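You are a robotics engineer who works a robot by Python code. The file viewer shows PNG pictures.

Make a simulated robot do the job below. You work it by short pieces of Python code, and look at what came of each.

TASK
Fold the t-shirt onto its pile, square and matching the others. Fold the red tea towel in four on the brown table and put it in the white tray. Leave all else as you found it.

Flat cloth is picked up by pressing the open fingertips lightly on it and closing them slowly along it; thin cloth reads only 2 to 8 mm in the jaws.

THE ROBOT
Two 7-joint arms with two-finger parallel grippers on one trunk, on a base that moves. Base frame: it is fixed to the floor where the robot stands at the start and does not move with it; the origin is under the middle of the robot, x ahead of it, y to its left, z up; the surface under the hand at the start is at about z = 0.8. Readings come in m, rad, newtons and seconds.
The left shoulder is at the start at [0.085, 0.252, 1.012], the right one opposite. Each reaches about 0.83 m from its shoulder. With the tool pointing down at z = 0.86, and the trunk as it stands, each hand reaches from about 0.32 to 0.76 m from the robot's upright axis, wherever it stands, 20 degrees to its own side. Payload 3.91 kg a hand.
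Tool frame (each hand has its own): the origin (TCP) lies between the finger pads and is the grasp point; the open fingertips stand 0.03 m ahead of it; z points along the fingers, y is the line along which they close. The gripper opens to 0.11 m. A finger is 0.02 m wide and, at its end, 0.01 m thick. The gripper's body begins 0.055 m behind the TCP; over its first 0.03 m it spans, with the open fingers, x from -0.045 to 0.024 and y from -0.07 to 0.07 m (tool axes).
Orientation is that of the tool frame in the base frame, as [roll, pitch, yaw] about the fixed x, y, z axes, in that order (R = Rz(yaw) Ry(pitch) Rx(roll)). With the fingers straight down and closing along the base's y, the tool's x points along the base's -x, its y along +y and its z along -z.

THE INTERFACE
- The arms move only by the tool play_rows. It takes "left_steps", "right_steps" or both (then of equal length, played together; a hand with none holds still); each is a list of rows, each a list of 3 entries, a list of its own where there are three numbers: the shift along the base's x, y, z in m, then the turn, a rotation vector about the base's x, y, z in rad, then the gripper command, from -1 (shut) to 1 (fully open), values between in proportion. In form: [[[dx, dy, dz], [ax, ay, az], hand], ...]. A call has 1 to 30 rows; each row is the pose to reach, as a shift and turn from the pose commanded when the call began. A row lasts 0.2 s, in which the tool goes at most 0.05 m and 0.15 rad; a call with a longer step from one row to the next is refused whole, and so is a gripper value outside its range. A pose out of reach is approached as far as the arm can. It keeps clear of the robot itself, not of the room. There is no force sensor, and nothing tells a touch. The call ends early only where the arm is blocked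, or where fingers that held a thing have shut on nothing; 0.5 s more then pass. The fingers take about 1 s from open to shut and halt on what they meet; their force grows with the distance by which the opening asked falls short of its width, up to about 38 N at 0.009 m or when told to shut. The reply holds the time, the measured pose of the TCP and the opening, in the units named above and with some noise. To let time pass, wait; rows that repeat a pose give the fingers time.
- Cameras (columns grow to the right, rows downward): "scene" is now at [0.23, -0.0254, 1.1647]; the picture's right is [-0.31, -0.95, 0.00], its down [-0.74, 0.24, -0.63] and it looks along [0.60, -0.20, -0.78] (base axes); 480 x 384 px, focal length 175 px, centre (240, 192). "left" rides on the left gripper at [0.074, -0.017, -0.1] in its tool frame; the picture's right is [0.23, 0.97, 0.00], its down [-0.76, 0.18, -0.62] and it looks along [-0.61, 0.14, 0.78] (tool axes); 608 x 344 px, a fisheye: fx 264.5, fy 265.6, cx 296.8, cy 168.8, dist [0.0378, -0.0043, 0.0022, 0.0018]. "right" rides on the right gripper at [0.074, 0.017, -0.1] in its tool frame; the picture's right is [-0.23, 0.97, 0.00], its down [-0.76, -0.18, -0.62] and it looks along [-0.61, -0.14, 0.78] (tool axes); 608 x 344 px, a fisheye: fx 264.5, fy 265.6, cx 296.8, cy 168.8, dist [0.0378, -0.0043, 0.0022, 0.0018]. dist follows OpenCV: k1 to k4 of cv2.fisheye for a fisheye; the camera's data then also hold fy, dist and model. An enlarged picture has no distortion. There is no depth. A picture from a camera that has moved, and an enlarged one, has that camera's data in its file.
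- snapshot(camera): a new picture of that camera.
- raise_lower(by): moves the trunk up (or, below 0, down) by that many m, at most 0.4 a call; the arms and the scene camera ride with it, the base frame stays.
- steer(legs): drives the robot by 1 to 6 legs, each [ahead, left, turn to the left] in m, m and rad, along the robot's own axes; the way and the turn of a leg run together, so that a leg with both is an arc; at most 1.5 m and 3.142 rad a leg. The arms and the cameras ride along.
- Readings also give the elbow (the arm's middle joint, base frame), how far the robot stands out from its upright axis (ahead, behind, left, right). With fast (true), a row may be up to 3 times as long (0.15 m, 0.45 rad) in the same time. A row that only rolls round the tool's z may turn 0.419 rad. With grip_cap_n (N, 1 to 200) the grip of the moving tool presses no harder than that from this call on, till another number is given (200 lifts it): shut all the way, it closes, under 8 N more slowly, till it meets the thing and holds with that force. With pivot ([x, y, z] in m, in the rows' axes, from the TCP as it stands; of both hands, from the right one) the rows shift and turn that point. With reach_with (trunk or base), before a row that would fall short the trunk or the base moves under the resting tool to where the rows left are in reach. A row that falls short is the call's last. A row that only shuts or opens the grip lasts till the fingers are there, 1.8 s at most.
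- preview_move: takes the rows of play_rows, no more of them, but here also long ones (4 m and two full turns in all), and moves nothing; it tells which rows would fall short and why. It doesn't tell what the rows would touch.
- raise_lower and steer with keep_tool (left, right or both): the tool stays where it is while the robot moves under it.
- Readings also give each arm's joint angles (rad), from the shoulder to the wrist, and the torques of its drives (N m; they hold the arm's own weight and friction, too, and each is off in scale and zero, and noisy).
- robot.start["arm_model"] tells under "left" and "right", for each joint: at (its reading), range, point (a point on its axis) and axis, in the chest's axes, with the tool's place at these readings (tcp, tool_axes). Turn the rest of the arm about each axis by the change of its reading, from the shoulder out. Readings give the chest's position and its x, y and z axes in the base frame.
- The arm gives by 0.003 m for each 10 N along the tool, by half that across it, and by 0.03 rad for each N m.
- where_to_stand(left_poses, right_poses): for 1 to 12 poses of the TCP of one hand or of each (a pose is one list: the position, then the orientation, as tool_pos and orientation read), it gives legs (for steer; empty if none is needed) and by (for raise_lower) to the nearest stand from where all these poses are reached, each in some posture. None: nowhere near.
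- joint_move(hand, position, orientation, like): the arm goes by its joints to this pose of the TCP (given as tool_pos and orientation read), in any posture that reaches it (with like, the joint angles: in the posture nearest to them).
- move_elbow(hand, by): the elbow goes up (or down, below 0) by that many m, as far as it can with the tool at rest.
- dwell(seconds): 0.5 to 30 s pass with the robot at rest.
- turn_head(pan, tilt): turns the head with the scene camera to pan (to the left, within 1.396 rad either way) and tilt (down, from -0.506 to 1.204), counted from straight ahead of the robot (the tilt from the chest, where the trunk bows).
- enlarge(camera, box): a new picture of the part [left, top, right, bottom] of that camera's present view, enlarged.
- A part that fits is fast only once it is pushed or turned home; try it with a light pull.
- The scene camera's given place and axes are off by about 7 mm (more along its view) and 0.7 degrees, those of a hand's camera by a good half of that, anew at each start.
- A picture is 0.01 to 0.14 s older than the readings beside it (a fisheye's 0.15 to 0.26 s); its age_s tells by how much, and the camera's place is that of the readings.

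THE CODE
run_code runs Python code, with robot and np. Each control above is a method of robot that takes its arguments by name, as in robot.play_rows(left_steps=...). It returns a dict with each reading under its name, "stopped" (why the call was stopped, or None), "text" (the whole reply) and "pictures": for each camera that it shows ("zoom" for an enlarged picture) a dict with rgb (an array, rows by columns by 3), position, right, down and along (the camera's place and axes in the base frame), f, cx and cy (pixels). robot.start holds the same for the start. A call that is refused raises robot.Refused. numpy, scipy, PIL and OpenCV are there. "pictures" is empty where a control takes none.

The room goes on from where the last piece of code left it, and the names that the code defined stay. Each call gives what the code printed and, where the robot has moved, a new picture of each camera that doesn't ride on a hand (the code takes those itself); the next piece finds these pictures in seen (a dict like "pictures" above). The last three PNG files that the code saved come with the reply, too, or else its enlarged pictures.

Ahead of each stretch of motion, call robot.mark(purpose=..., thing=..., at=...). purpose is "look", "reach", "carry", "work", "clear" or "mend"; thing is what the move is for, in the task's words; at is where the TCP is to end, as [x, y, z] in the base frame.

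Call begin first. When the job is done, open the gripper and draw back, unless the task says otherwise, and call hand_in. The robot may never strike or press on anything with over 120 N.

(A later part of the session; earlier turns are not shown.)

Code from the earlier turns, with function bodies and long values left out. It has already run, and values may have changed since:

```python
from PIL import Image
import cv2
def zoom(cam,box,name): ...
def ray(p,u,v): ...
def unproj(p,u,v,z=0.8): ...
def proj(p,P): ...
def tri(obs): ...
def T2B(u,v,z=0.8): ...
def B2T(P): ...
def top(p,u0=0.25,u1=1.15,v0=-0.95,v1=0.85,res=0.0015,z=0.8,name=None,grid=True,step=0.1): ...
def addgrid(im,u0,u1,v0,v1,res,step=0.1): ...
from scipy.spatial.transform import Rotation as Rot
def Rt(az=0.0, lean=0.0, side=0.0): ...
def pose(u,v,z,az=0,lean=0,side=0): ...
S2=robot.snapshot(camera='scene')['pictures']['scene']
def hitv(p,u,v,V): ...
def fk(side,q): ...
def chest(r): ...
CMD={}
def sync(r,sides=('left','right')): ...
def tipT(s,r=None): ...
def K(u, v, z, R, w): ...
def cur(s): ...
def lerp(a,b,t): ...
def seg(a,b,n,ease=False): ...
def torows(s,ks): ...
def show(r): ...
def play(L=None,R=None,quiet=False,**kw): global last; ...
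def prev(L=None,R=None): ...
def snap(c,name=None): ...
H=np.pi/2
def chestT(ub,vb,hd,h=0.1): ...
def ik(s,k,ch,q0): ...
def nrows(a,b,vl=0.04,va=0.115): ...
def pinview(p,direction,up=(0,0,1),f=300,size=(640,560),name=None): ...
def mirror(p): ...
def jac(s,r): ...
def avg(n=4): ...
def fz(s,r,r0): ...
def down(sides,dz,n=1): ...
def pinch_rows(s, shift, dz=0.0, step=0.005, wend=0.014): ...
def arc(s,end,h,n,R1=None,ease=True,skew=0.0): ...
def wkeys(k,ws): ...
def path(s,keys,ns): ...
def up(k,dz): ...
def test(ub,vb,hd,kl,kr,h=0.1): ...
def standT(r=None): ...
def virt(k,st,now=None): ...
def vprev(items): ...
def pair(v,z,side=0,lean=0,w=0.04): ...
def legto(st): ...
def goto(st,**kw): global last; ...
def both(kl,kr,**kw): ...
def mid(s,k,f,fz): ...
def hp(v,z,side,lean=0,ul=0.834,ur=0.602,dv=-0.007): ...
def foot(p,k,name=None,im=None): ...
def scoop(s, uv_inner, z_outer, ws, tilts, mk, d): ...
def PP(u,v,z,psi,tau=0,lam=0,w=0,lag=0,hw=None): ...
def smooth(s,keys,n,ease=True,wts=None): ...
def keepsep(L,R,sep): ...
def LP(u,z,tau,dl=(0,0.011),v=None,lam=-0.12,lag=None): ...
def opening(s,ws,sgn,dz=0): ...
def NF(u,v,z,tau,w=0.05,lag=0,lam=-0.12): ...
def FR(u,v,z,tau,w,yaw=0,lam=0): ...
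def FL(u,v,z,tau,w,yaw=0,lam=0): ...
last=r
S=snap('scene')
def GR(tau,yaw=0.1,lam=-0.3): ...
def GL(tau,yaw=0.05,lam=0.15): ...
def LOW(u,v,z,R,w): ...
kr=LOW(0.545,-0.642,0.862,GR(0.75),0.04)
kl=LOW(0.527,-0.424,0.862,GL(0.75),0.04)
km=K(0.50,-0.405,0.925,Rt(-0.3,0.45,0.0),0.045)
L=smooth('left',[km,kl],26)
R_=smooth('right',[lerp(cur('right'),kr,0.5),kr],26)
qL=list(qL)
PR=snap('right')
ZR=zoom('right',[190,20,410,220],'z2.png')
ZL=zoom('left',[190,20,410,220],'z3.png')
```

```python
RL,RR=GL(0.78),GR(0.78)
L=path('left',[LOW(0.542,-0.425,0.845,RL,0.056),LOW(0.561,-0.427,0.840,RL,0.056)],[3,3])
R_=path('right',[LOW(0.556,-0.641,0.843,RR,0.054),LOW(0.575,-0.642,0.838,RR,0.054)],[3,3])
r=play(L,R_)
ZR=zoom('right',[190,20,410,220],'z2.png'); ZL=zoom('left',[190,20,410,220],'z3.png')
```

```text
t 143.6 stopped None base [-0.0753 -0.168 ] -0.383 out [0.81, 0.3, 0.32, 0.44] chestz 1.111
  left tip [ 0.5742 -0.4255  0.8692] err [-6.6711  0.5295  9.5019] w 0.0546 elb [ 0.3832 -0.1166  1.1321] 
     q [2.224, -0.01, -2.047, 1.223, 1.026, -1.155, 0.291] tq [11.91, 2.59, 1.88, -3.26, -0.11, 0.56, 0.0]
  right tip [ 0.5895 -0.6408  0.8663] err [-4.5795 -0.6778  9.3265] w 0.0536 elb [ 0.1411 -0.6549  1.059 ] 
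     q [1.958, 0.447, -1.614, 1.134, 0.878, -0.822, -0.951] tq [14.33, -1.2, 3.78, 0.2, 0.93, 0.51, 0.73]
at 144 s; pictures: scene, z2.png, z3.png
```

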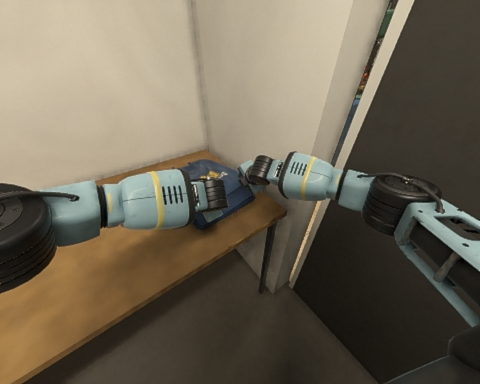

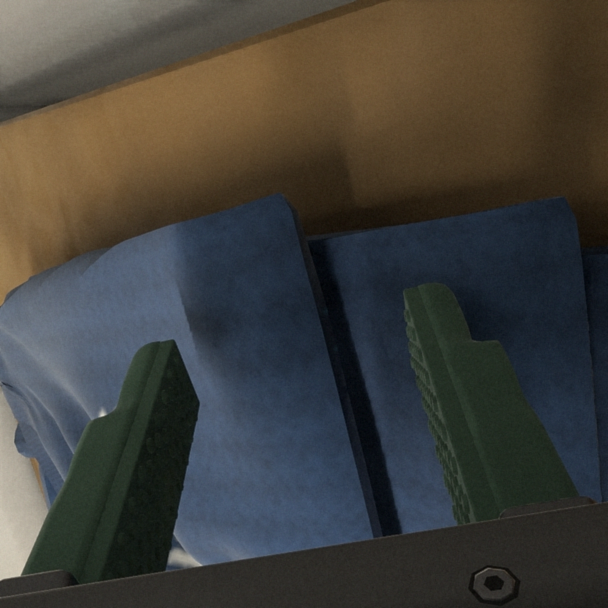

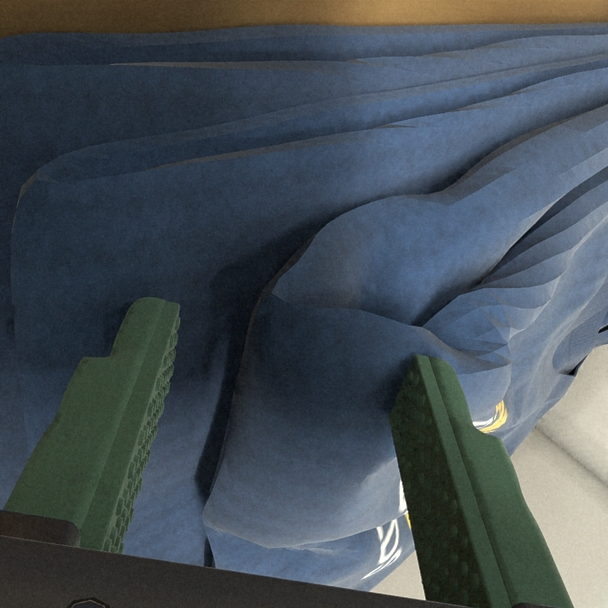

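```python
print('R: top corner',B2T(unproj(ZR,565,199,0.83)),'bottom',B2T(unproj(ZR,600,253,0.81)),'right edge',B2T(unproj(ZR,315,240,0.83)))
print('L: top corner',B2T(unproj(ZL,33,178,0.832)),'edge',B2T(unproj(ZL,[170,400],[160,125],0.832)))
ZS=zoom('scene',[165,155,275,243],'z1.png'); PL=snap('left','l.png'); PR=snap('right','r.png')
for s in('left','right'):
    R=Rot.from_euler('xyz',last[s+'_orientation']).as_matrix(); y=R[:,1]*np.sign(B2T(R[:,1])[0]); print(s,'lower tip',tipT(s,last)-B2T(y)*last[s+'_grip_width']/2)
```

```text
R: top corner [ 0.542  -0.6662  0.83  ] bottom [ 0.5432 -0.6515  0.81  ] right edge [ 0.6161 -0.6589  0.83  ]
L: top corner [ 0.529 -0.396  0.832] edge [[ 0.5594 -0.3949  0.832 ]
 [ 0.6382 -0.3905  0.832 ]]
left lower tip [ 0.5547 -0.4263  0.8501]
right lower tip [ 0.5705 -0.6428  0.8475]
at 144 s; pictures: z1.png, l.png, r.png
```

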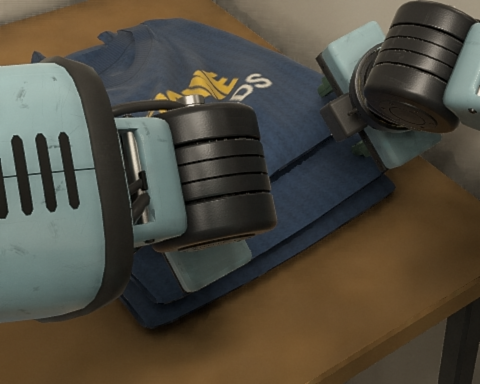

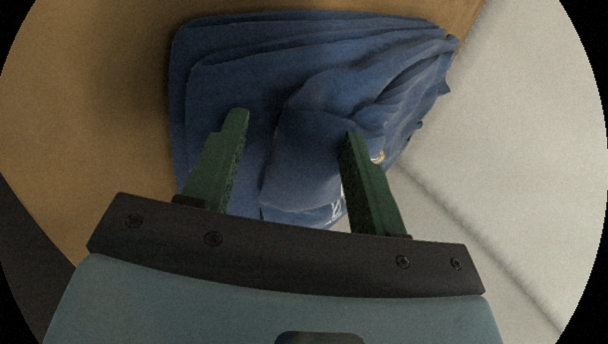

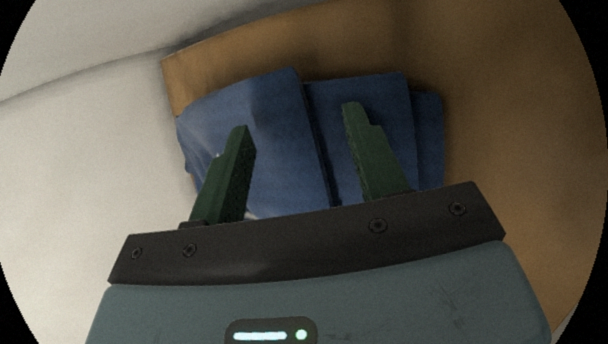

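```python
a0=np.array([[0.507,-0.398],[0.538,-0.665]]); a1=np.array([[0.484,-0.376],[0.4915,-0.6445]])
th=np.arctan2(*(a1[1]-a1[0])[::-1])-np.arctan2(*(a0[1]-a0[0])[::-1]); Rm=np.array([[np.cos(th),-np.sin(th)],[np.sin(th),np.cos(th)]]); print(th)
mv=lambda p: Rm@(np.array(p)-a0.mean(0))+a1.mean(0)
ks={}
for s in('left','right'):
    t=tipT(s,last); q=mv(t[:2]-np.array([0.025,0]))-(t[:2]-np.array([0.025,0])); print(s,q)
    R=CMD[s]['R']; w=CMD[s]['w']
    ks[s]=[K(t[0],t[1],t[2]-0.0045,R,w),K(t[0]+q[0]-0.001,t[1]+q[1],t[2]-0.0045,R,w),K(t[0]+q[0]-0.001,t[1]+q[1],t[2]+0.008,R,w)]
L=seg(cur('left'),ks['left'][0],1)+seg(ks['left'][0],ks['left'][1],8,True)+seg(ks['left'][1],ks['left'][2],2)
R_=seg(cur('right'),ks['right'][0],1)+seg(ks['right'][0],ks['right'][1],8,True)+seg(ks['right'][1],ks['right'][2],2)
r=play(L,R_)
ZS=zoom('scene',[165,155,275,243],'z1.png'); ZR=zoom('right',[190,20,450,240],'z2.png'); ZL=zoom('left',[150,0,410,220],'z3.png')
```

```text
-0.08766163795862925
left [-0.0256  0.0185]
right [-0.0445  0.018 ]
t 146.6 stopped None base [-0.0752 -0.168 ] -0.383 out [0.76, 0.3, 0.32, 0.48] chestz 1.1103
  left tip [ 0.5474 -0.4071  0.8776] err [-0.259  -0.1307  0.4562] w 0.0556 elb [ 0.3884 -0.0978  1.152 ] 
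     q [2.288, 0.047, -2.054, 1.431, 1.002, -1.223, 0.415] tq [19.39, 1.78, 6.32, -2.66, -0.55, -0.15, -0.01]
  right tip [ 0.5439 -0.6223  0.8739] err [-0.1587  0.5134 -0.3893] w 0.0542 elb [ 0.1069 -0.6882  1.0611] 
     q [1.96, 0.59, -1.6, 1.452, 0.768, -0.944, -0.789] tq [21.52, 1.48, 8.53, -0.29, -0.25, 0.35, 0.57]
at 147 s; pictures: scene, z1.png, z2.png, z3.png
```

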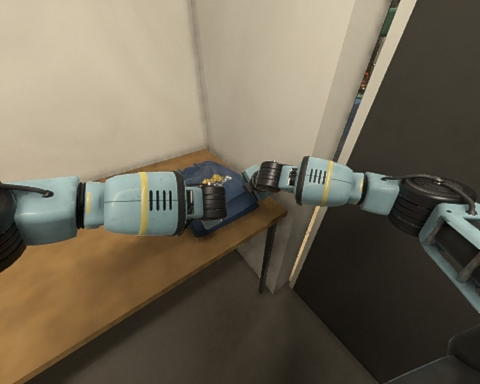

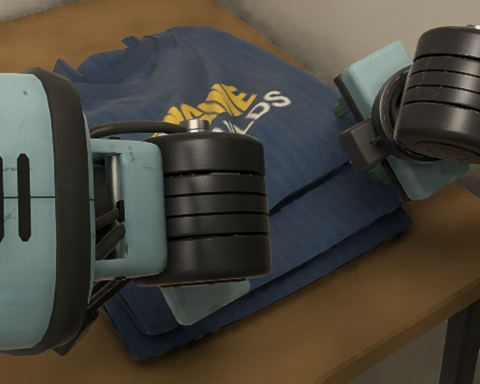

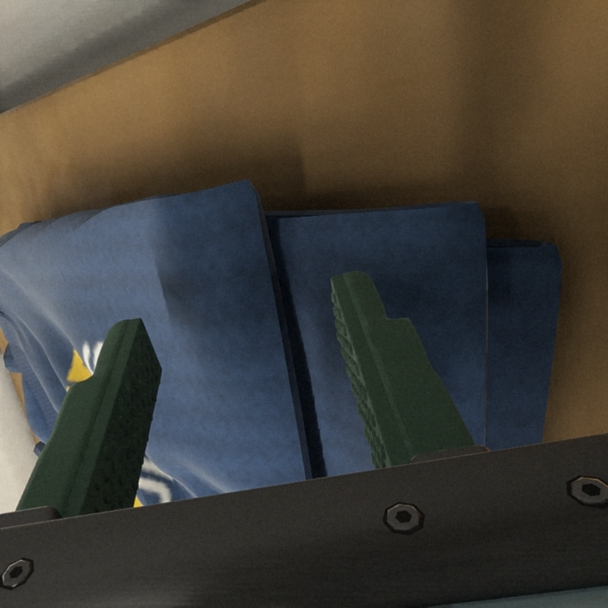

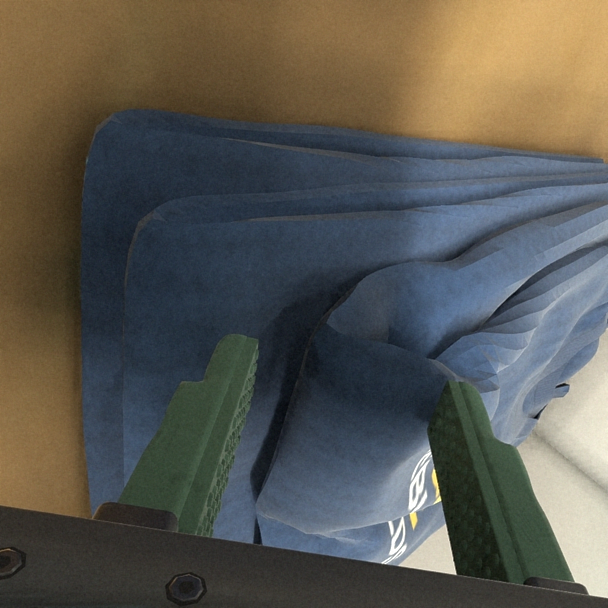

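```python
print('bottom',B2T(unproj(ZS,[136,411],[359,222],0.808)),'orig (0.483,-0.3645) (0.4735,-0.627)')
print('top NL',B2T(unproj(ZS,148,334,0.828)))
print('R top corner',B2T(unproj(ZR,479,203,0.832)),'L top corner',B2T(unproj(ZL,140,222,0.836)))
for zz in (0.85,0.857):
    print(zz,'L nose',B2T(unproj(ZL,[355,322,295],[283,322,400],zz)),'crease',B2T(unproj(ZL,[410],[260],zz)))
    print(zz,'R nose',B2T(unproj(ZR,[252,277,305],[183,300,470],zz)))
```

```text
bottom [[ 0.4827 -0.3658  0.808 ]
 [ 0.4723 -0.6274  0.808 ]] orig (0.483,-0.3645) (0.4735,-0.627)
top NL [ 0.4823 -0.3786  0.828 ]
R top corner [ 0.4951 -0.6468  0.832 ] L top corner [ 0.5039 -0.376   0.836 ]
0.85 L nose [[ 0.5704 -0.3946  0.85  ]
 [ 0.5592 -0.4072  0.85  ]
 [ 0.5552 -0.4407  0.85  ]] crease [ 0.597  -0.3898  0.85  ]
0.85 R nose [[ 0.5568 -0.6587  0.85  ]
 [ 0.5522 -0.6225  0.85  ]
 [ 0.5483 -0.5571  0.85  ]]
0.857 L nose [[ 0.5617 -0.3893  0.857 ]
 [ 0.5513 -0.401   0.857 ]
 [ 0.5476 -0.4321  0.857 ]] crease [ 0.5864 -0.3848  0.857 ]
0.857 R nose [[ 0.5494 -0.6591  0.857 ]
 [ 0.545  -0.625   0.857 ]
 [ 0.5413 -0.5636  0.857 ]]
at 147 s; pictures: none, as the robot has not moved
```

```python
RL,RR=GL(0.62),GR(0.62,yaw=0.05,lam=-0.25)
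def foldpinch(u0,v,z,R):
    out=[LOW(u0-0.012,v,z+0.002,R,0.052),LOW(u0-0.006,v,z,R,0.05)]
    ws=[0.044,0.038,0.032,0.026,0.02]
    out+=[LOW(u0-0.006+0.024*(0.05-w)/0.04,v,z,R,w) for w in ws]
    k=LOW(u0+0.018,v,z+0.001,R,0.01); k['w']=0; return out+[dict(k) for _ in range(3)]
pl_=foldpinch(0.551,-0.409,0.851,RL); pr_=foldpinch(0.549,-0.635,0.8485,RR)
L=seg(cur('left'),pl_[0],3)+pl_[1:2]; R_=seg(cur('right'),pr_[0],3)+pr_[1:2]
r=play(L,R_)
ZR=zoom('right',[190,20,450,240],'z2.png'); ZL=zoom('left',[150,0,410,220],'z3.png')
```

```text
t 148.1 stopped None base [-0.0751 -0.168 ] -0.383 out [0.79, 0.3, 0.32, 0.44] chestz 1.1097
  left tip [ 0.5648 -0.4074  0.8656] err [-0.5086  0.5928  0.1016] w 0.0493 elb [ 0.3936 -0.0909  1.137 ] 
     q [2.239, 0.075, -1.986, 1.288, 1.162, -1.15, 0.215] tq [21.09, 1.25, 6.19, -2.11, -0.61, 0.0, 0.04]
  right tip [ 0.5624 -0.6338  0.8642] err [-0.9285  0.1872  1.1885] w 0.0511 elb [ 0.1386 -0.6599  1.073 ] 
     q [2.009, 0.464, -1.625, 1.189, 1.038, -0.988, -1.021] tq [21.47, 0.48, 7.5, -0.51, -0.09, 0.54, 0.66]
at 148 s; pictures: scene, z2.png, z3.png
```

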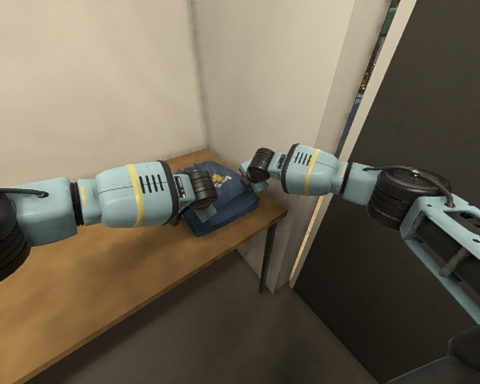

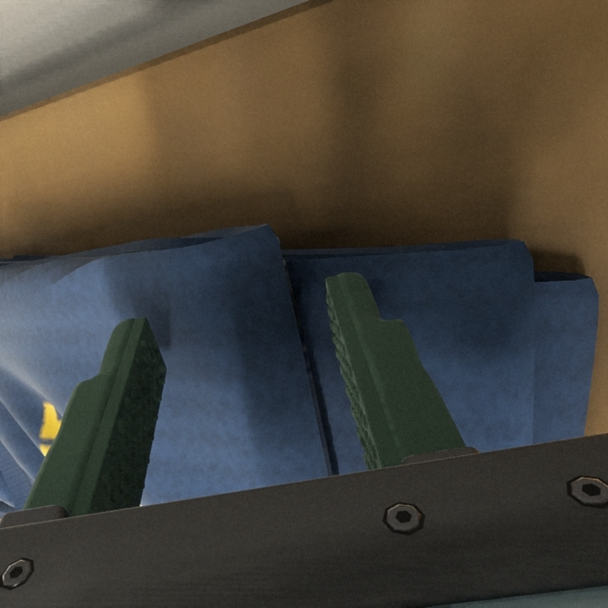

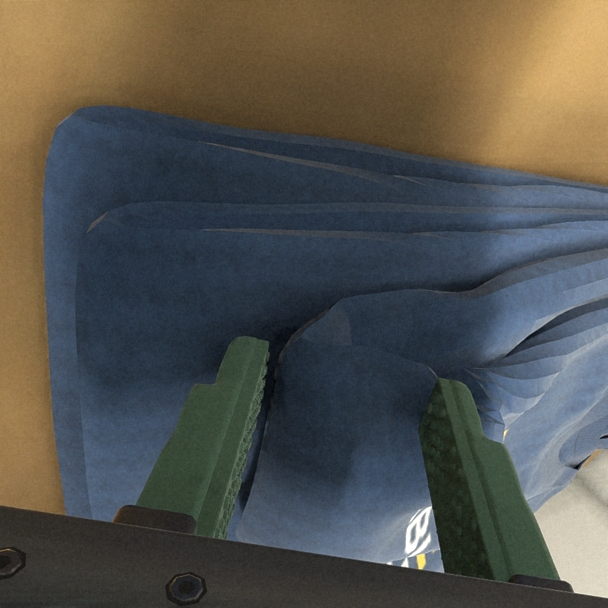

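```python
pr_=foldpinch(0.553,-0.635,0.8497,RR)
r=play(pl_[2:],pr_[2:])
ZR=zoom('right',[190,20,450,240],'z2.png'); ZL=zoom('left',[150,0,410,220],'z3.png')
```

```text
t 149.8 stopped None base [-0.0751 -0.1681] -0.383 out [0.79, 0.3, 0.32, 0.43] chestz 1.1096
  left tip [ 0.5722 -0.4096  0.857 ] err [-0.8563 -0.8211  2.0866] w 0.0077 elb [ 0.3937 -0.094   1.1289] 
     q [2.215, 0.066, -1.99, 1.246, 1.148, -1.127, 0.197] tq [18.4, 1.77, 4.67, -2.01, -0.31, -0.14, 0.0]
  right tip [ 0.5744 -0.6351  0.8567] err [-0.6904 -0.2639  3.0888] w 0.0073 elb [ 0.1487 -0.6492  1.067 ] 
     q [1.991, 0.419, -1.618, 1.103, 1.045, -0.96, -1.058] tq [20.47, 0.56, 6.43, -0.51, 0.12, 0.25, 0.61]
at 150 s; pictures: scene, z2.png, z3.png
```

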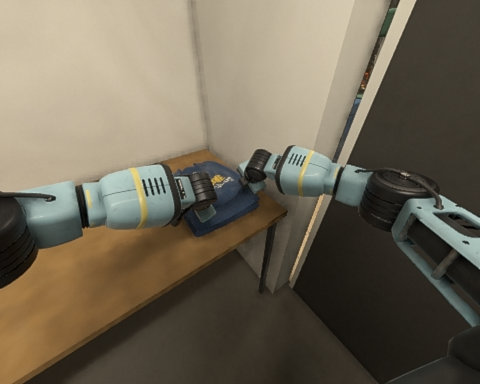

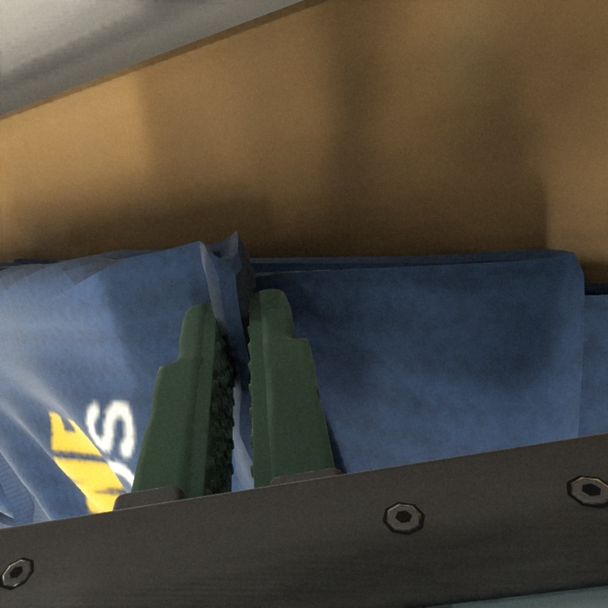

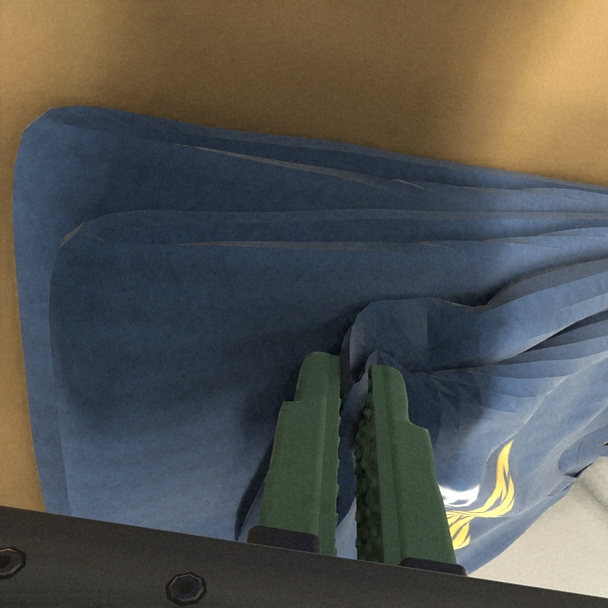

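```python
def FP(u,z,tau,vl=-0.398,vr=-0.625,du=0.006):
    return K(u+du,vl,z,GL(tau,0.0,0.1),0),K(u,vr,z,GR(tau,0.0,-0.2),0)
ks=[FP(0.585,0.89,0.64,-0.406,-0.633,0.0),FP(0.615,0.95,0.72,-0.401,-0.629,0.003),FP(0.635,1.02,0.82)]
L=smooth('left',[k[0] for k in ks],12,wts=[0.8,1,1]); R_=smooth('right',[k[1] for k in ks],12,wts=[0.8,1,1])
prev(L+[FP(0.665,1.06,0.95)[0]],R_+[FP(0.665,1.06,0.95)[1]])
r=play(L,R_)
ZS=zoom('scene',[150,130,290,242],'z1.png'); PL=snap('left','l.png'); PR=snap('right','r.png')
```

```text
every row is in reach
t 152.7 stopped None base [-0.0752 -0.168 ] -0.383 out [0.84, 0.3, 0.32, 0.39] chestz 1.1099
  left tip [ 0.641  -0.3981  1.0196] err [-0.0325 -0.0834 -0.4378] w 0.007 elb [ 0.3812 -0.0854  1.2   ] 
     q [2.426, 0.077, -1.944, 1.121, 1.201, -1.197, -0.056] tq [21.18, 1.59, 5.46, -3.14, -0.85, 0.18, 0.05]
  right tip [ 0.6351 -0.6248  1.0199] err [ 0.1262  0.1698 -0.0683] w 0.0073 elb [ 0.1731 -0.618   1.129 ] 
     q [2.173, 0.3, -1.501, 0.897, 1.14, -0.963, -1.155] tq [24.06, 1.65, 7.07, -0.59, -0.36, 0.79, 0.67]
at 154 s; pictures: scene, z1.png, l.png, r.png
```

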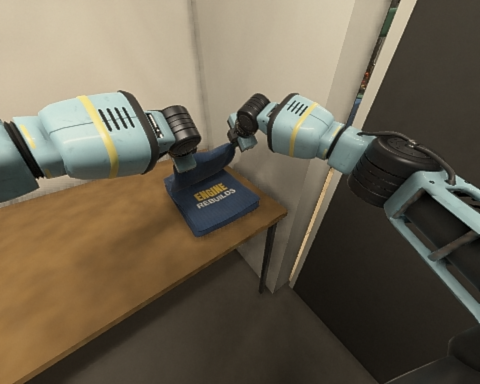

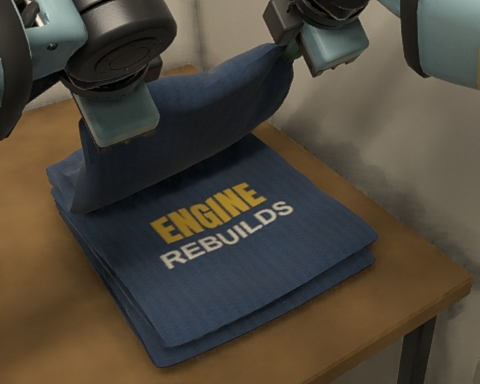

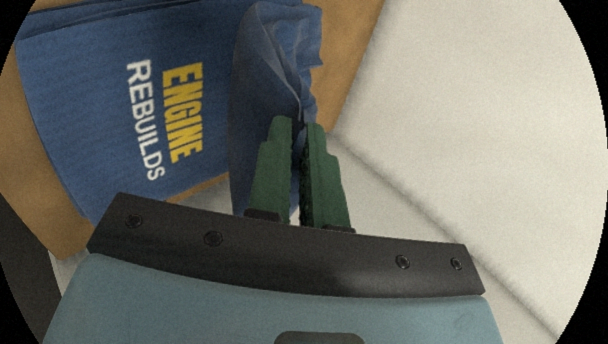

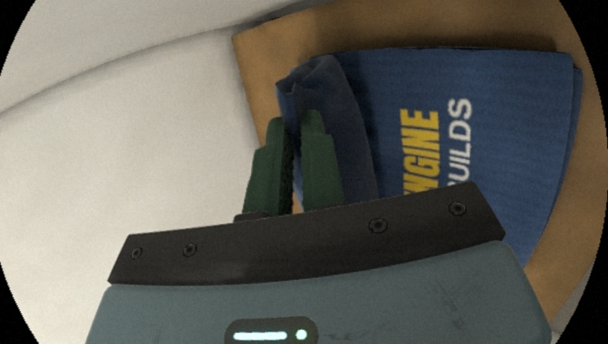

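```python
ZR=zoom('right',[240,30,400,180],'z2.png'); ZL=zoom('left',[215,0,365,140],'z3.png')
print('R far',B2T(unproj(PR,[276,331],[86,55],0.835)),'L far',B2T(unproj(PL,[321,322],[9,60],0.835)))
```

```text
R far [[ 0.9173 -0.6046  0.835 ]
 [ 0.7712 -0.6453  0.835 ]] L far [[ 0.8757 -0.3774  0.835 ]
 [ 0.9187 -0.4696  0.835 ]]
at 154 s; pictures: z2.png, z3.png
```

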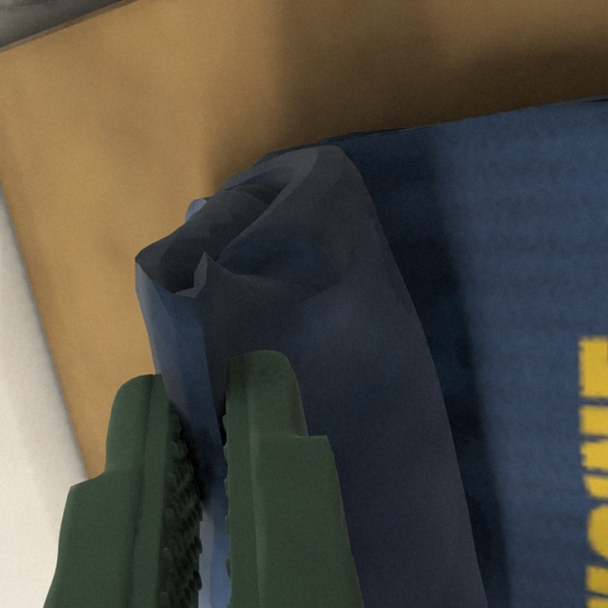

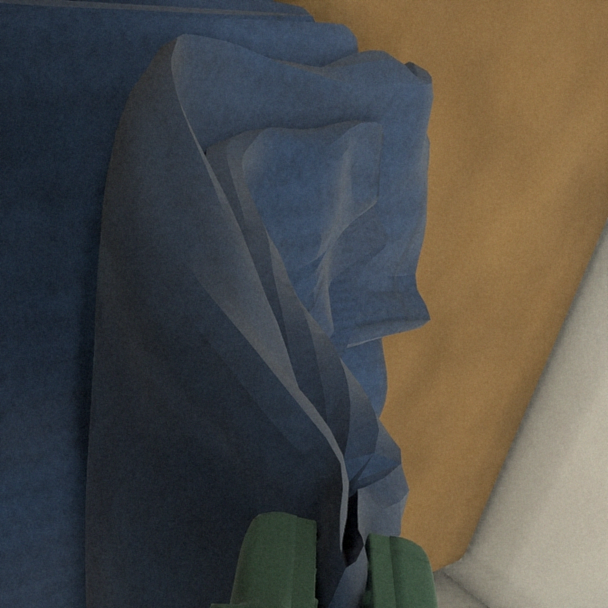

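```python
k=FP(0.668,1.078,1.0)
L=seg(cur('left'),k[0],6,True); R_=seg(cur('right'),k[1],6,True)
prev(L,R_)
r=play(L,R_)
ZS=zoom('scene',[150,120,290,232],'z1.png'); ZR=zoom('right',[240,30,400,180],'z2.png'); ZL=zoom('left',[180,0,365,140],'z3.png')
```

```text
every row is in reach
t 155.1 stopped None base [-0.0752 -0.168 ] -0.383 out [0.86, 0.3, 0.32, 0.37] chestz 1.1099
  left tip [ 0.6744 -0.3979  1.0776] err [ 0.3685  0.1234 -0.4424] w 0.007 elb [ 0.3736 -0.091   1.216 ] 
     q [2.482, 0.051, -1.984, 1.049, 1.101, -1.154, -0.063] tq [21.37, 2.93, 5.19, -3.82, -0.95, 0.2, 0.08]
  right tip [ 0.6676 -0.6242  1.0776] err [-0.4272  0.7676 -0.3556] w 0.0073 elb [ 0.183  -0.5998  1.14  ] 
     q [2.201, 0.239, -1.45, 0.782, 1.086, -0.831, -1.159] tq [24.85, 1.67, 6.33, -0.46, -0.34, 0.93, 0.62]
at 156 s; pictures: scene, z1.png, z2.png, z3.png
```

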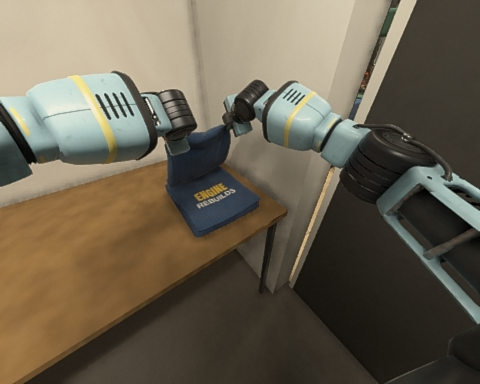

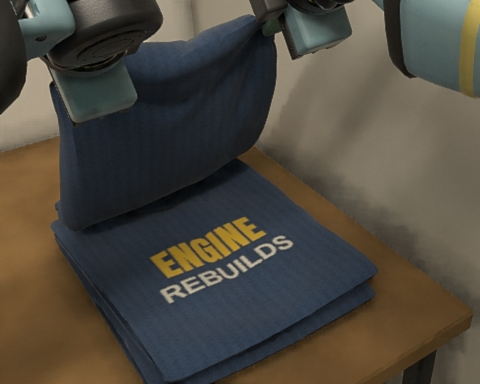

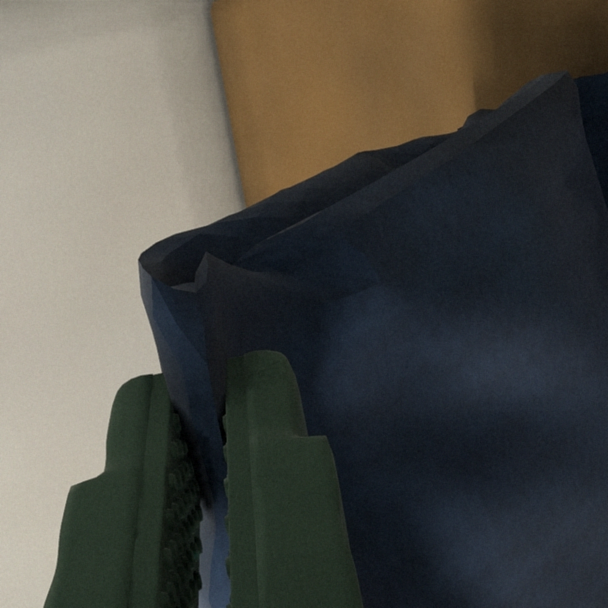

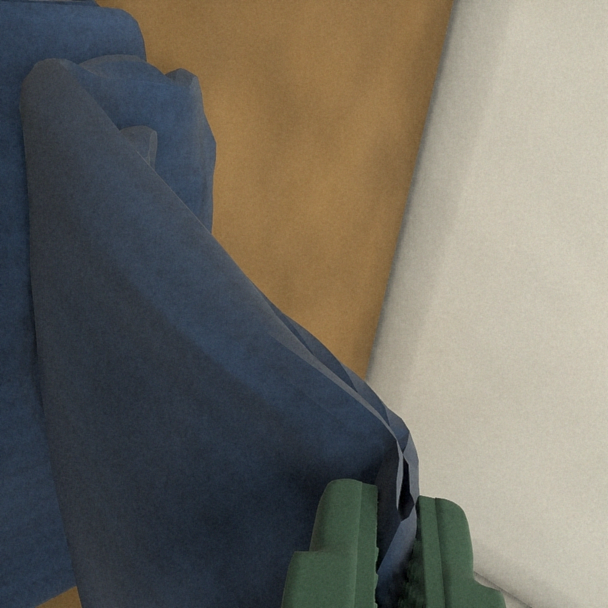

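```python
print('pile FL',B2T(unproj(ZL,[140,60],[22,5],0.83)))
print('hem corner',B2T(unproj(ZL,[197,215,120,30],[75,140,55,65],0.845)))
print('top corner',B2T(unproj(ZL,152,130,0.855)))
print('R: lower edge',B2T(unproj(ZR,[572,480],[73,112],0.845)),'pile edge',B2T(unproj(ZR,600,75,0.832)))
print('scene bend',B2T(unproj(ZS,[75,245],[229,150],0.84)))
```

```text
pile FL [[ 0.8347 -0.3667  0.83  ]
 [ 0.7958 -0.364   0.83  ]]
hem corner [[ 0.8532 -0.3805  0.845 ]
 [ 0.8668 -0.4059  0.845 ]
 [ 0.8106 -0.375   0.845 ]
 [ 0.7695 -0.3795  0.845 ]]
top corner [ 0.8179 -0.3979  0.855 ]
R: lower edge [[ 0.7887 -0.6494  0.845 ]
 [ 0.8347 -0.6413  0.845 ]] pile edge [ 0.7873 -0.6462  0.832 ]
scene bend [[ 0.749  -0.3887  0.84  ]
 [ 0.7888 -0.6537  0.84  ]]
at 156 s; pictures: none, as the robot has not moved
```

```python
def FQ(du,h,tau,dv): return FP(0.511+du,0.853+h,tau,-0.397+dv,-0.626+dv,0.010)
ks=[FQ(0.138,0.218,1.0,0.014),FQ(0.092,0.16,0.97,0.012),FQ(0.05,0.10,0.94,0.008),FQ(0.019,0.05,0.92,0.005),FQ(0.003,0.018,0.9,0.003),FQ(0.0,0.009,0.9,0.003)]
L=smooth('left',[k[0] for k in ks],20,wts=[0.6,1,1,1,0.8,0.5]); R_=smooth('right',[k[1] for k in ks],20,wts=[0.6,1,1,1,0.8,0.5])
qL=last['left_joint angles']; qR=last['right_joint angles']; test(*standT(),*ks[-1])
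prev(L,R_)
r=play(L,R_)
ZS=zoom('scene',[150,135,290,247],'z1.png'); ZR=zoom('right',[160,20,440,240],'z2.png'); ZL=zoom('left',[170,0,470,240],'z3.png')
```

```text
left [ 2.24  0.02 -2.09  1.54  0.84 -1.34  0.55] 0.0 0.0 elbow [ 0.38 -0.1   1.14]
   right [ 1.79  0.72 -1.48  1.63  0.56 -0.91 -0.63] 0.0 0.0 elbow [ 0.06 -0.71  1.03]
every row is in reach
t 160.0 stopped None base [-0.0752 -0.168 ] -0.383 out [0.72, 0.3, 0.32, 0.52] chestz 1.1093
  left tip [ 0.5212 -0.3936  0.8624] err [0.2137 0.4398 0.4225] w 0.007 elb [ 0.3862 -0.1039  1.149 ] 
     q [2.286, 0.024, -2.121, 1.574, 0.859, -1.333, 0.578] tq [17.87, 1.03, 6.22, -2.04, -0.61, -0.24, 0.02]
  right tip [ 0.5112 -0.6234  0.8618] err [ 0.1762 -0.4103 -0.2365] w 0.0073 elb [ 0.0691 -0.7135  1.0479] 
     q [1.904, 0.723, -1.614, 1.642, 0.588, -0.874, -0.553] tq [19.07, 1.75, 9.14, -0.31, -0.37, 0.31, 0.55]
at 160 s; pictures: scene, z1.png, z2.png, z3.png
```

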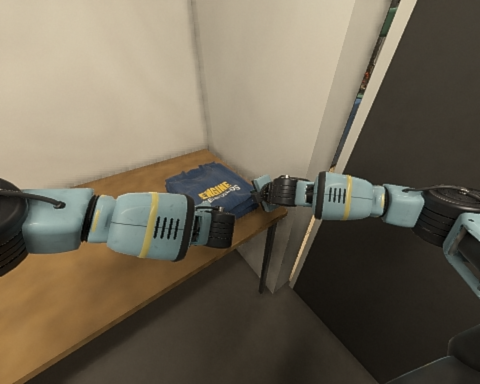

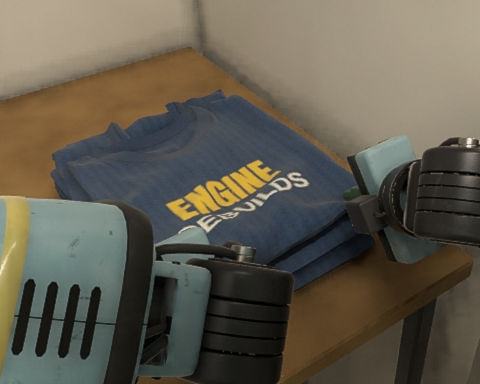

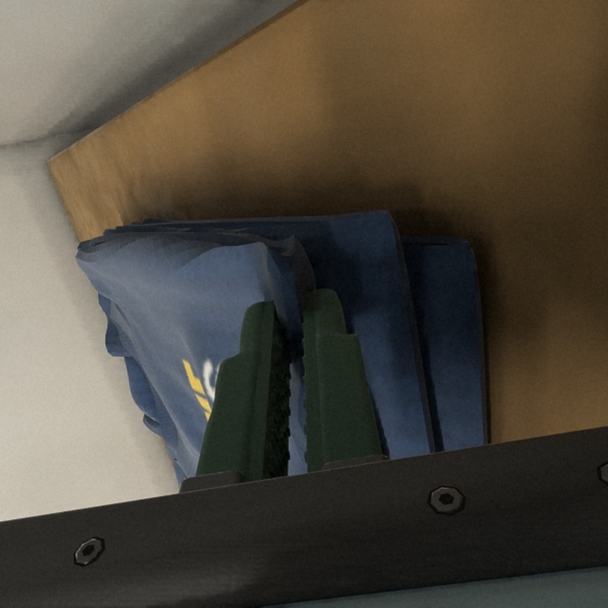

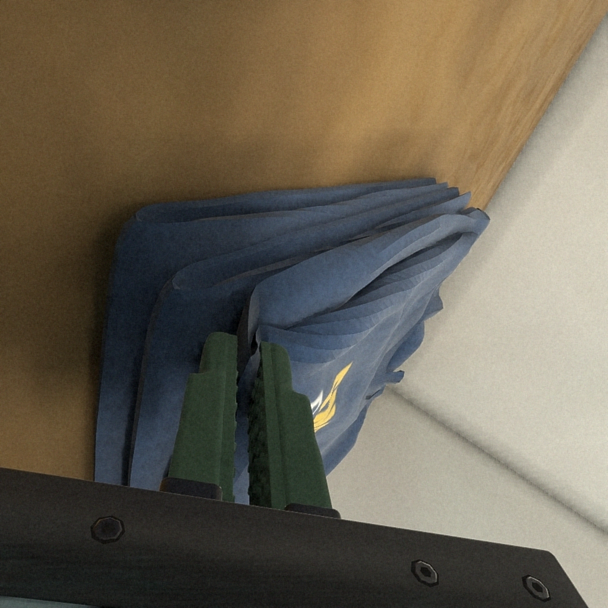

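```python
robot.mark(purpose='clear',thing='t-shirt',at=list(T2B(0.44,-0.60,0.92)))
def lowpos(s):
    k=cur(s); y=k['R'][:,1]*np.sign(B2T(k['R'][:,1])[0]); return B2T(k['tip']-y*0.004)
o={}
for s in('left','right'):
    p=lowpos(s); R=CMD[s]['R']
    o[s]=[LOW(p[0]-0.004,p[1],p[2]-0.001,R,0.02),LOW(p[0]-0.012,p[1],p[2]-0.002,R,0.035),LOW(p[0]-0.025,p[1],p[2]-0.002,R,0.045),LOW(p[0]-0.042,p[1]+0.003,p[2]+0.003,R,0.045),LOW(p[0]-0.055,p[1]+0.008,p[2]+0.025,R,0.045),LOW(p[0]-0.06,p[1]+0.015,p[2]+0.06,R,0.045)]
prev(o['left'],o['right'])
r=play(o['left'],o['right'])
ZS=zoom('scene',[150,135,290,247],'z1.png'); PL=snap('left','l.png'); PR=snap('right','r.png')
```

```text
every row is in reach
t 161.7 stopped None base [-0.0752 -0.168 ] -0.383 out [0.68, 0.3, 0.32, 0.55] chestz 1.1095
  left tip [ 0.4719 -0.3786  0.9364] err [-0.5881  0.3905 -0.1347] w 0.0455 elb [ 0.38   -0.0881  1.2029] 
     q [2.443, 0.066, -2.016, 1.789, 0.993, -1.471, 0.6] tq [16.75, 2.06, 6.1, -2.81, -0.68, -0.42, -0.05]
  right tip [ 0.4617 -0.6077  0.936 ] err [-0.7859  0.2577 -0.475 ] w 0.0444 elb [ 0.0362 -0.735   1.0851] 
     q [2.033, 0.848, -1.585, 1.913, 0.696, -1.047, -0.548] tq [17.58, 1.97, 9.39, -0.15, -0.52, 0.2, 0.59]
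at 162 s; pictures: scene, z1.png, l.png, r.png
```

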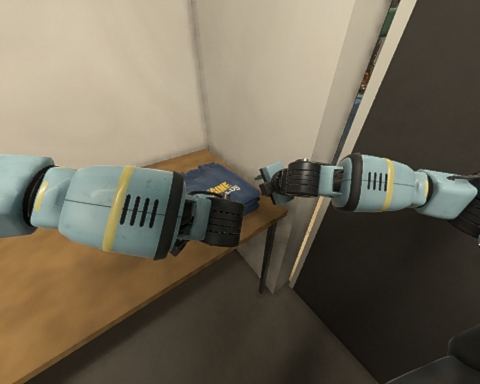

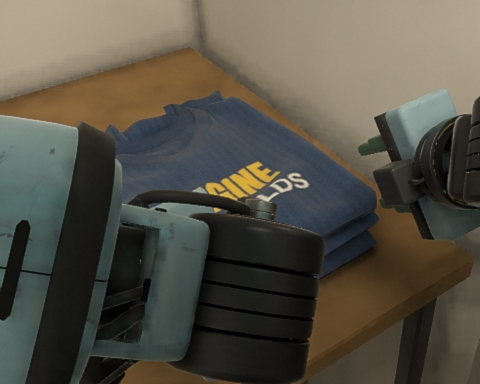

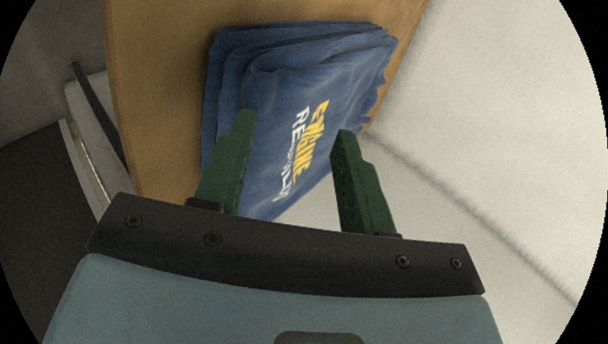

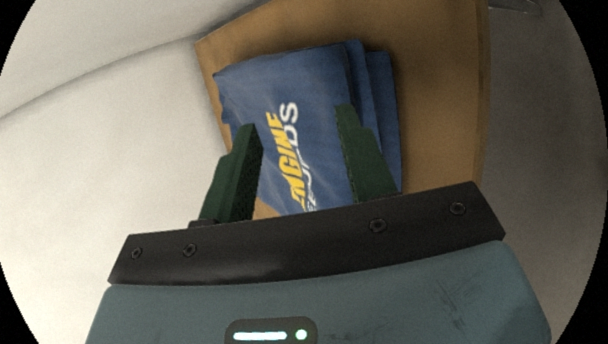

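```python
D=(0.08,0.12,0.0)
robot.mark(purpose='reach',thing='red tea towel',at=list(T2B(0.63,0.45,0.835)))
kl=virt(K(0.63,0.44,0.93,Rt(-H),0.11),D); kr=virt(K(0.56,-0.13,0.95,Rt(H),0.035),D)
print(B2T(kl['tip']),B2T(kr['tip']))
n=max(nrows(cur('left'),kl),nrows(cur('right'),kr))+2
L=seg(cur('left'),kl,n,True); R_=seg(cur('right'),kr,n,True); prev(L,R_)
r=play(L,R_)
ZS=zoom('scene',[155,150,275,246],'z1.png')
top(ZS,u0=0.42,u1=0.95,v0=-0.72,v1=-0.3,res=0.0008,step=0.05,z=0.858,name='t1.png');
```

```text
[ 0.5546 -0.0767  0.93  ] [ 0.2766 -0.5792  0.95  ]
every row is in reach
t 164.9 stopped None base [-0.0752 -0.168 ] -0.383 out [0.62, 0.3, 0.57, 0.56] chestz 1.1112
  left tip [ 0.5545 -0.0762  0.9298] err [-0.0733  0.4824 -0.2   ] w 0.1099 elb [0.3798 0.1763 1.1799] 
     q [2.487, 0.881, -1.997, 1.627, 1.817, -1.45, -0.894] tq [16.99, -3.58, 7.36, -1.5, -0.09, 0.02, 0.07]
  right tip [ 0.2771 -0.5798  0.9495] err [ 0.4522 -0.5591 -0.4997] w 0.0357 elb [ 0.0161 -0.7415  1.129 ] 
     q [2.203, 0.906, -1.504, 1.936, 1.691, -1.688, -0.532] tq [15.87, -0.27, 8.59, -1.96, 0.14, 0.06, 0.6]
at 165 s; pictures: scene, z1.png, t1.png
```

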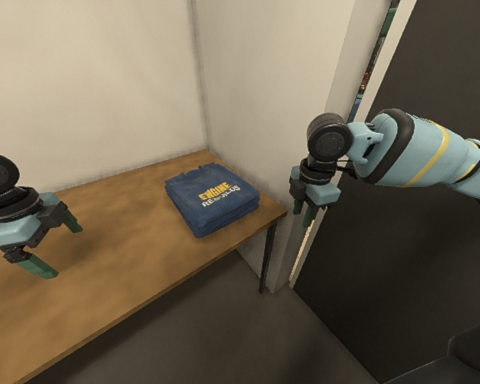

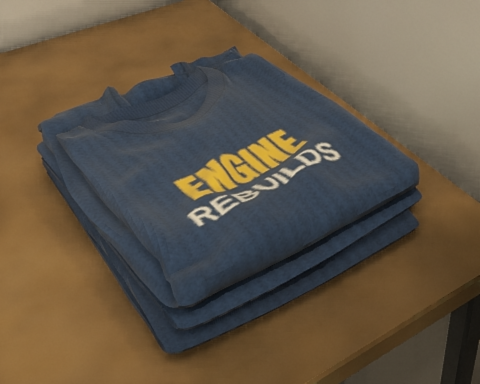

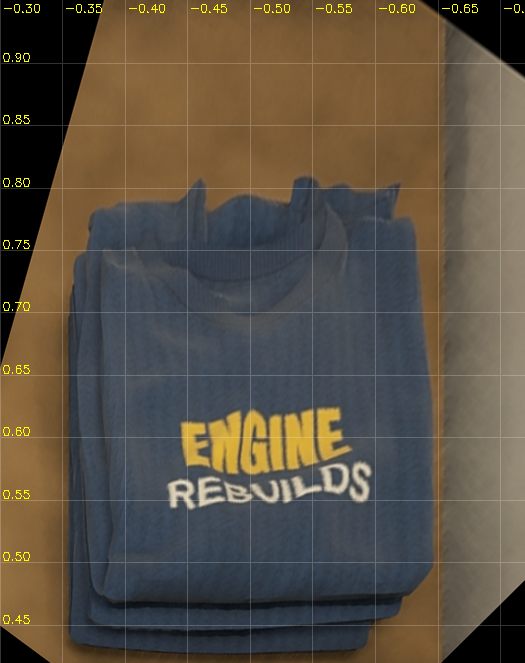

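```python
ZSa=ZS
r=goto(D)
r=robot.turn_head(pan=0.35,tilt=0.8); last=r
S=snap('scene'); PL=snap('left','l.png'); PR=snap('right','r.png')
top(S,u0=0.35,u1=1.15,v0=-0.1,v1=0.85,res=0.001,name='t1.png',step=0.05,z=0.802);
```

```text
t 168.1 stopped None base [0.0801 0.1186] -0.006 out [0.62, 0.3, 0.57, 0.56] chestz 1.1112
  left tip [0.6292 0.4415 0.9294] err [0. 0. 0.] w 0.1099 elb [0.373  0.6102 1.1799] 
     q [2.487, 0.883, -1.997, 1.627, 1.817, -1.449, -0.894] tq [16.76, -3.67, 7.47, -1.85, -0.03, 0.01, 0.03]
  right tip [ 0.5605 -0.1285  0.9502] err [0. 0. 0.] w 0.0357 elb [ 0.3798 -0.3767  1.129 ] 
     q [2.204, 0.904, -1.504, 1.934, 1.691, -1.688, -0.532] tq [16.15, 0.63, 8.44, -1.88, 0.14, -0.01, 0.55]
at 170 s; pictures: scene, l.png, r.png, t1.png
```

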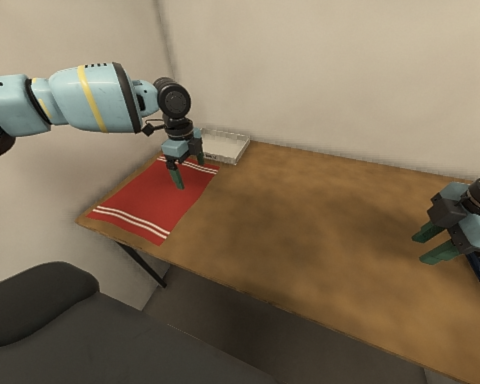

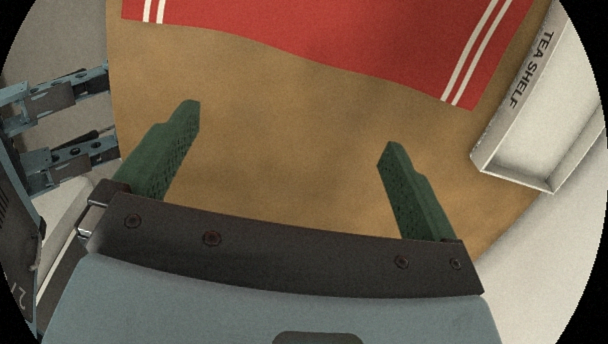

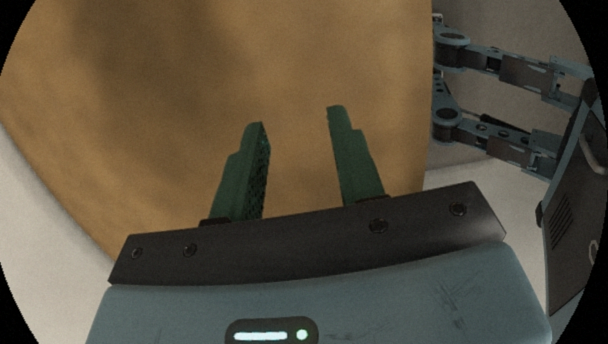

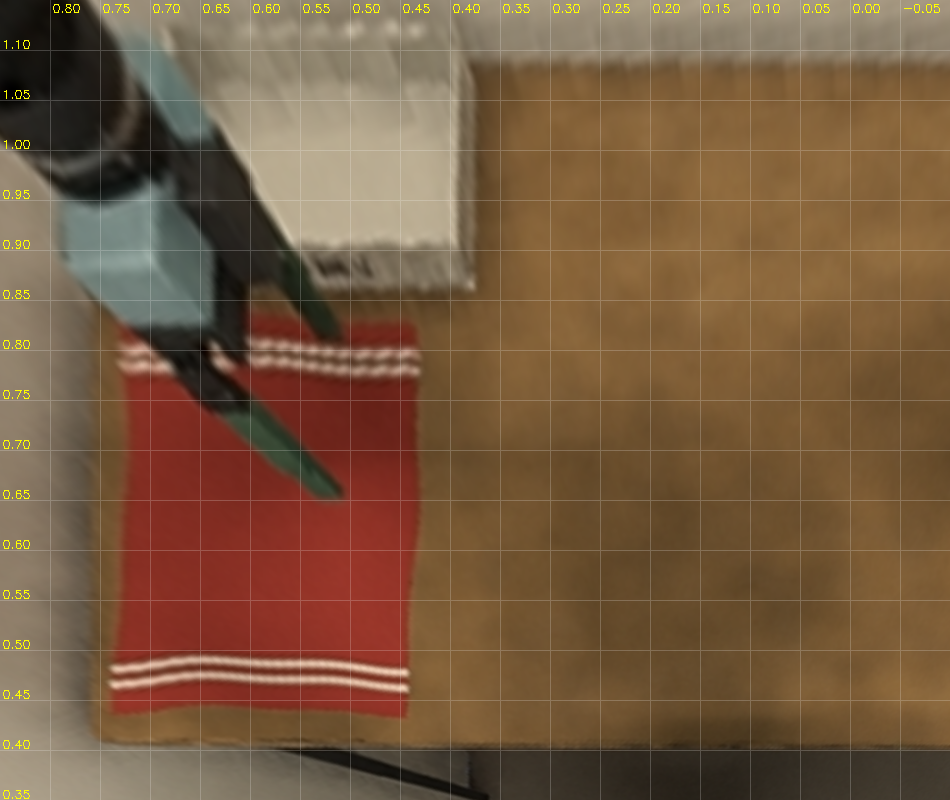

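```python
print('towel right edge',B2T(unproj(PL,[122,220,300,380,472],[19,31,57,78,111],0.803)))
ZT=zoom('scene',[185,115,265,179],'z1.png')
Image.fromarray(cv2.resize(S2['rgb'][75:135,70:170],None,fx=8,fy=8,interpolation=cv2.INTER_CUBIC)).save('z2.png')
ZT2=zoom('left',[440,20,608,210],'z3.png')
```

```text
towel right edge [[0.4404 0.4634 0.803 ]
 [0.5493 0.4604 0.803 ]
 [0.63   0.4496 0.803 ]
 [0.7145 0.45   0.803 ]
 [0.8443 0.4498 0.803 ]]
at 170 s; pictures: z1.png, z2.png, z3.png
```

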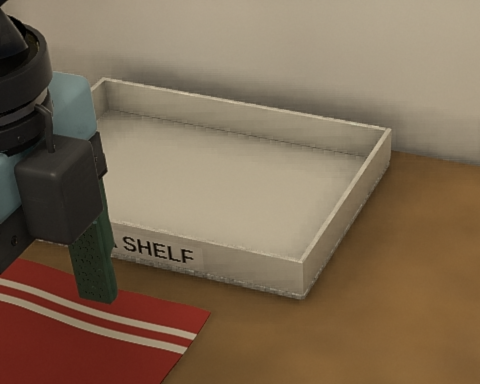

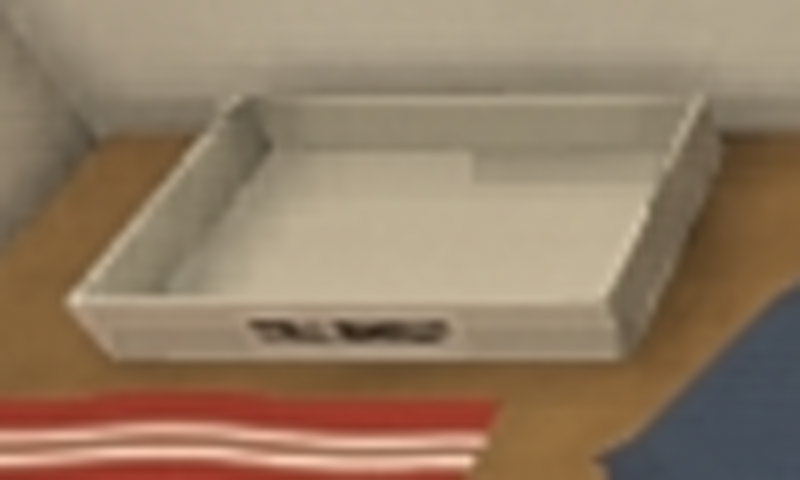

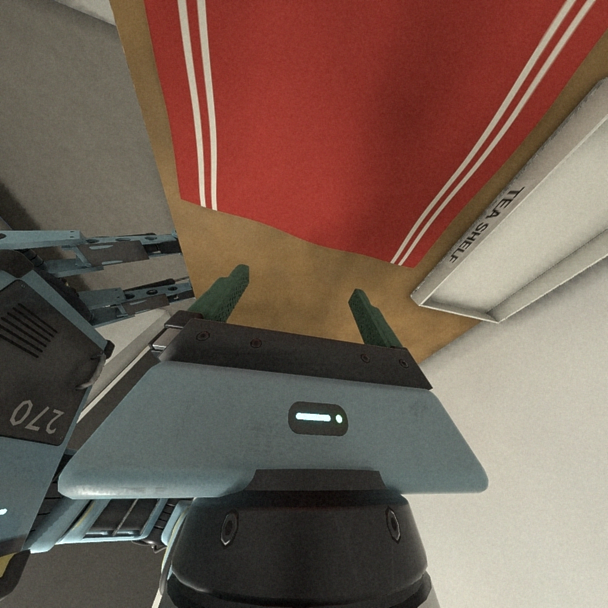

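```python
b=B2T(unproj(ZT,304,298,0.8)); print('NR bottom',b)
for zz in (0.835,0.84,0.845): print(zz,B2T(unproj(ZT,[303,391,103],[262,129,78],zz)),B2T(unproj(S2,[70+68/8,70+607/8],[75+298/8,75+302/8],zz)))
print('floor',B2T(unproj(ZT,[108,366],[111,157],0.803)))
print('L cam',B2T(unproj(PL,[481,553],[171,194],0.843)),B2T(unproj(PL,470,155,0.803)))
```

```text
NR bottom [0.8672 0.3784 0.8   ]
0.835 [[0.8627 0.3768 0.835 ]
 [1.0642 0.376  0.835 ]
 [1.0635 0.6454 0.835 ]] [[0.8595 0.6475 0.835 ]
 [0.8538 0.3734 0.835 ]]
0.84 [[0.8561 0.3741 0.84  ]
 [1.0553 0.3734 0.84  ]
 [1.0546 0.6396 0.84  ]] [[0.8517 0.6398 0.84  ]
 [0.846  0.369  0.84  ]]
0.845 [[0.8494 0.3715 0.845 ]
 [1.0463 0.3708 0.845 ]
 [1.0457 0.6339 0.845 ]] [[0.8438 0.6321 0.845 ]
 [0.8382 0.3645 0.845 ]]
floor [[1.0644 0.6463 0.803 ]
 [1.0679 0.3984 0.803 ]]
L cam [[0.8738 0.3945 0.843 ]
 [1.0762 0.391  0.843 ]] [0.8825 0.392  0.803 ]
at 170 s; pictures: none, as the robot has not moved
```

```python
k0=K(0.642,0.469,0.8025,Rt(-H),0.11)
L=path('left',[up(k0,0.015),k0],[4,3])
prev(L+[K(0.642,0.3,0.8025,Rt(-H),0.11),K(0.642,0.09,0.8025,Rt(-H),0.11)])
r=play(L)
ZL=zoom('left',[150,40,450,220],'z3.png')
```

```text
every row is in reach
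t 171.2 stopped None base [0.0799 0.1182] -0.006 out [0.63, 0.3, 0.57, 0.56] chestz 1.1105
  left tip [0.6425 0.4676 0.8053] err [ 0.4585 -1.4459  2.8003] w 0.1099 elb [0.3866 0.6075 1.1281] 
     q [2.267, 0.871, -2.068, 1.527, 1.705, -1.215, -0.965] tq [13.4, -1.88, 5.38, -1.03, 0.07, 0.27, 0.03]
  right tip [ 0.5602 -0.1298  0.9504] err [-0.2569 -1.2993  0.2002] w 0.0357 elb [ 0.3801 -0.3775  1.129 ] 
     q [2.206, 0.904, -1.503, 1.934, 1.693, -1.689, -0.532] tq [15.81, 0.21, 8.13, -1.58, 0.19, 0.01, 0.6]
at 171 s; pictures: scene, z3.png
```

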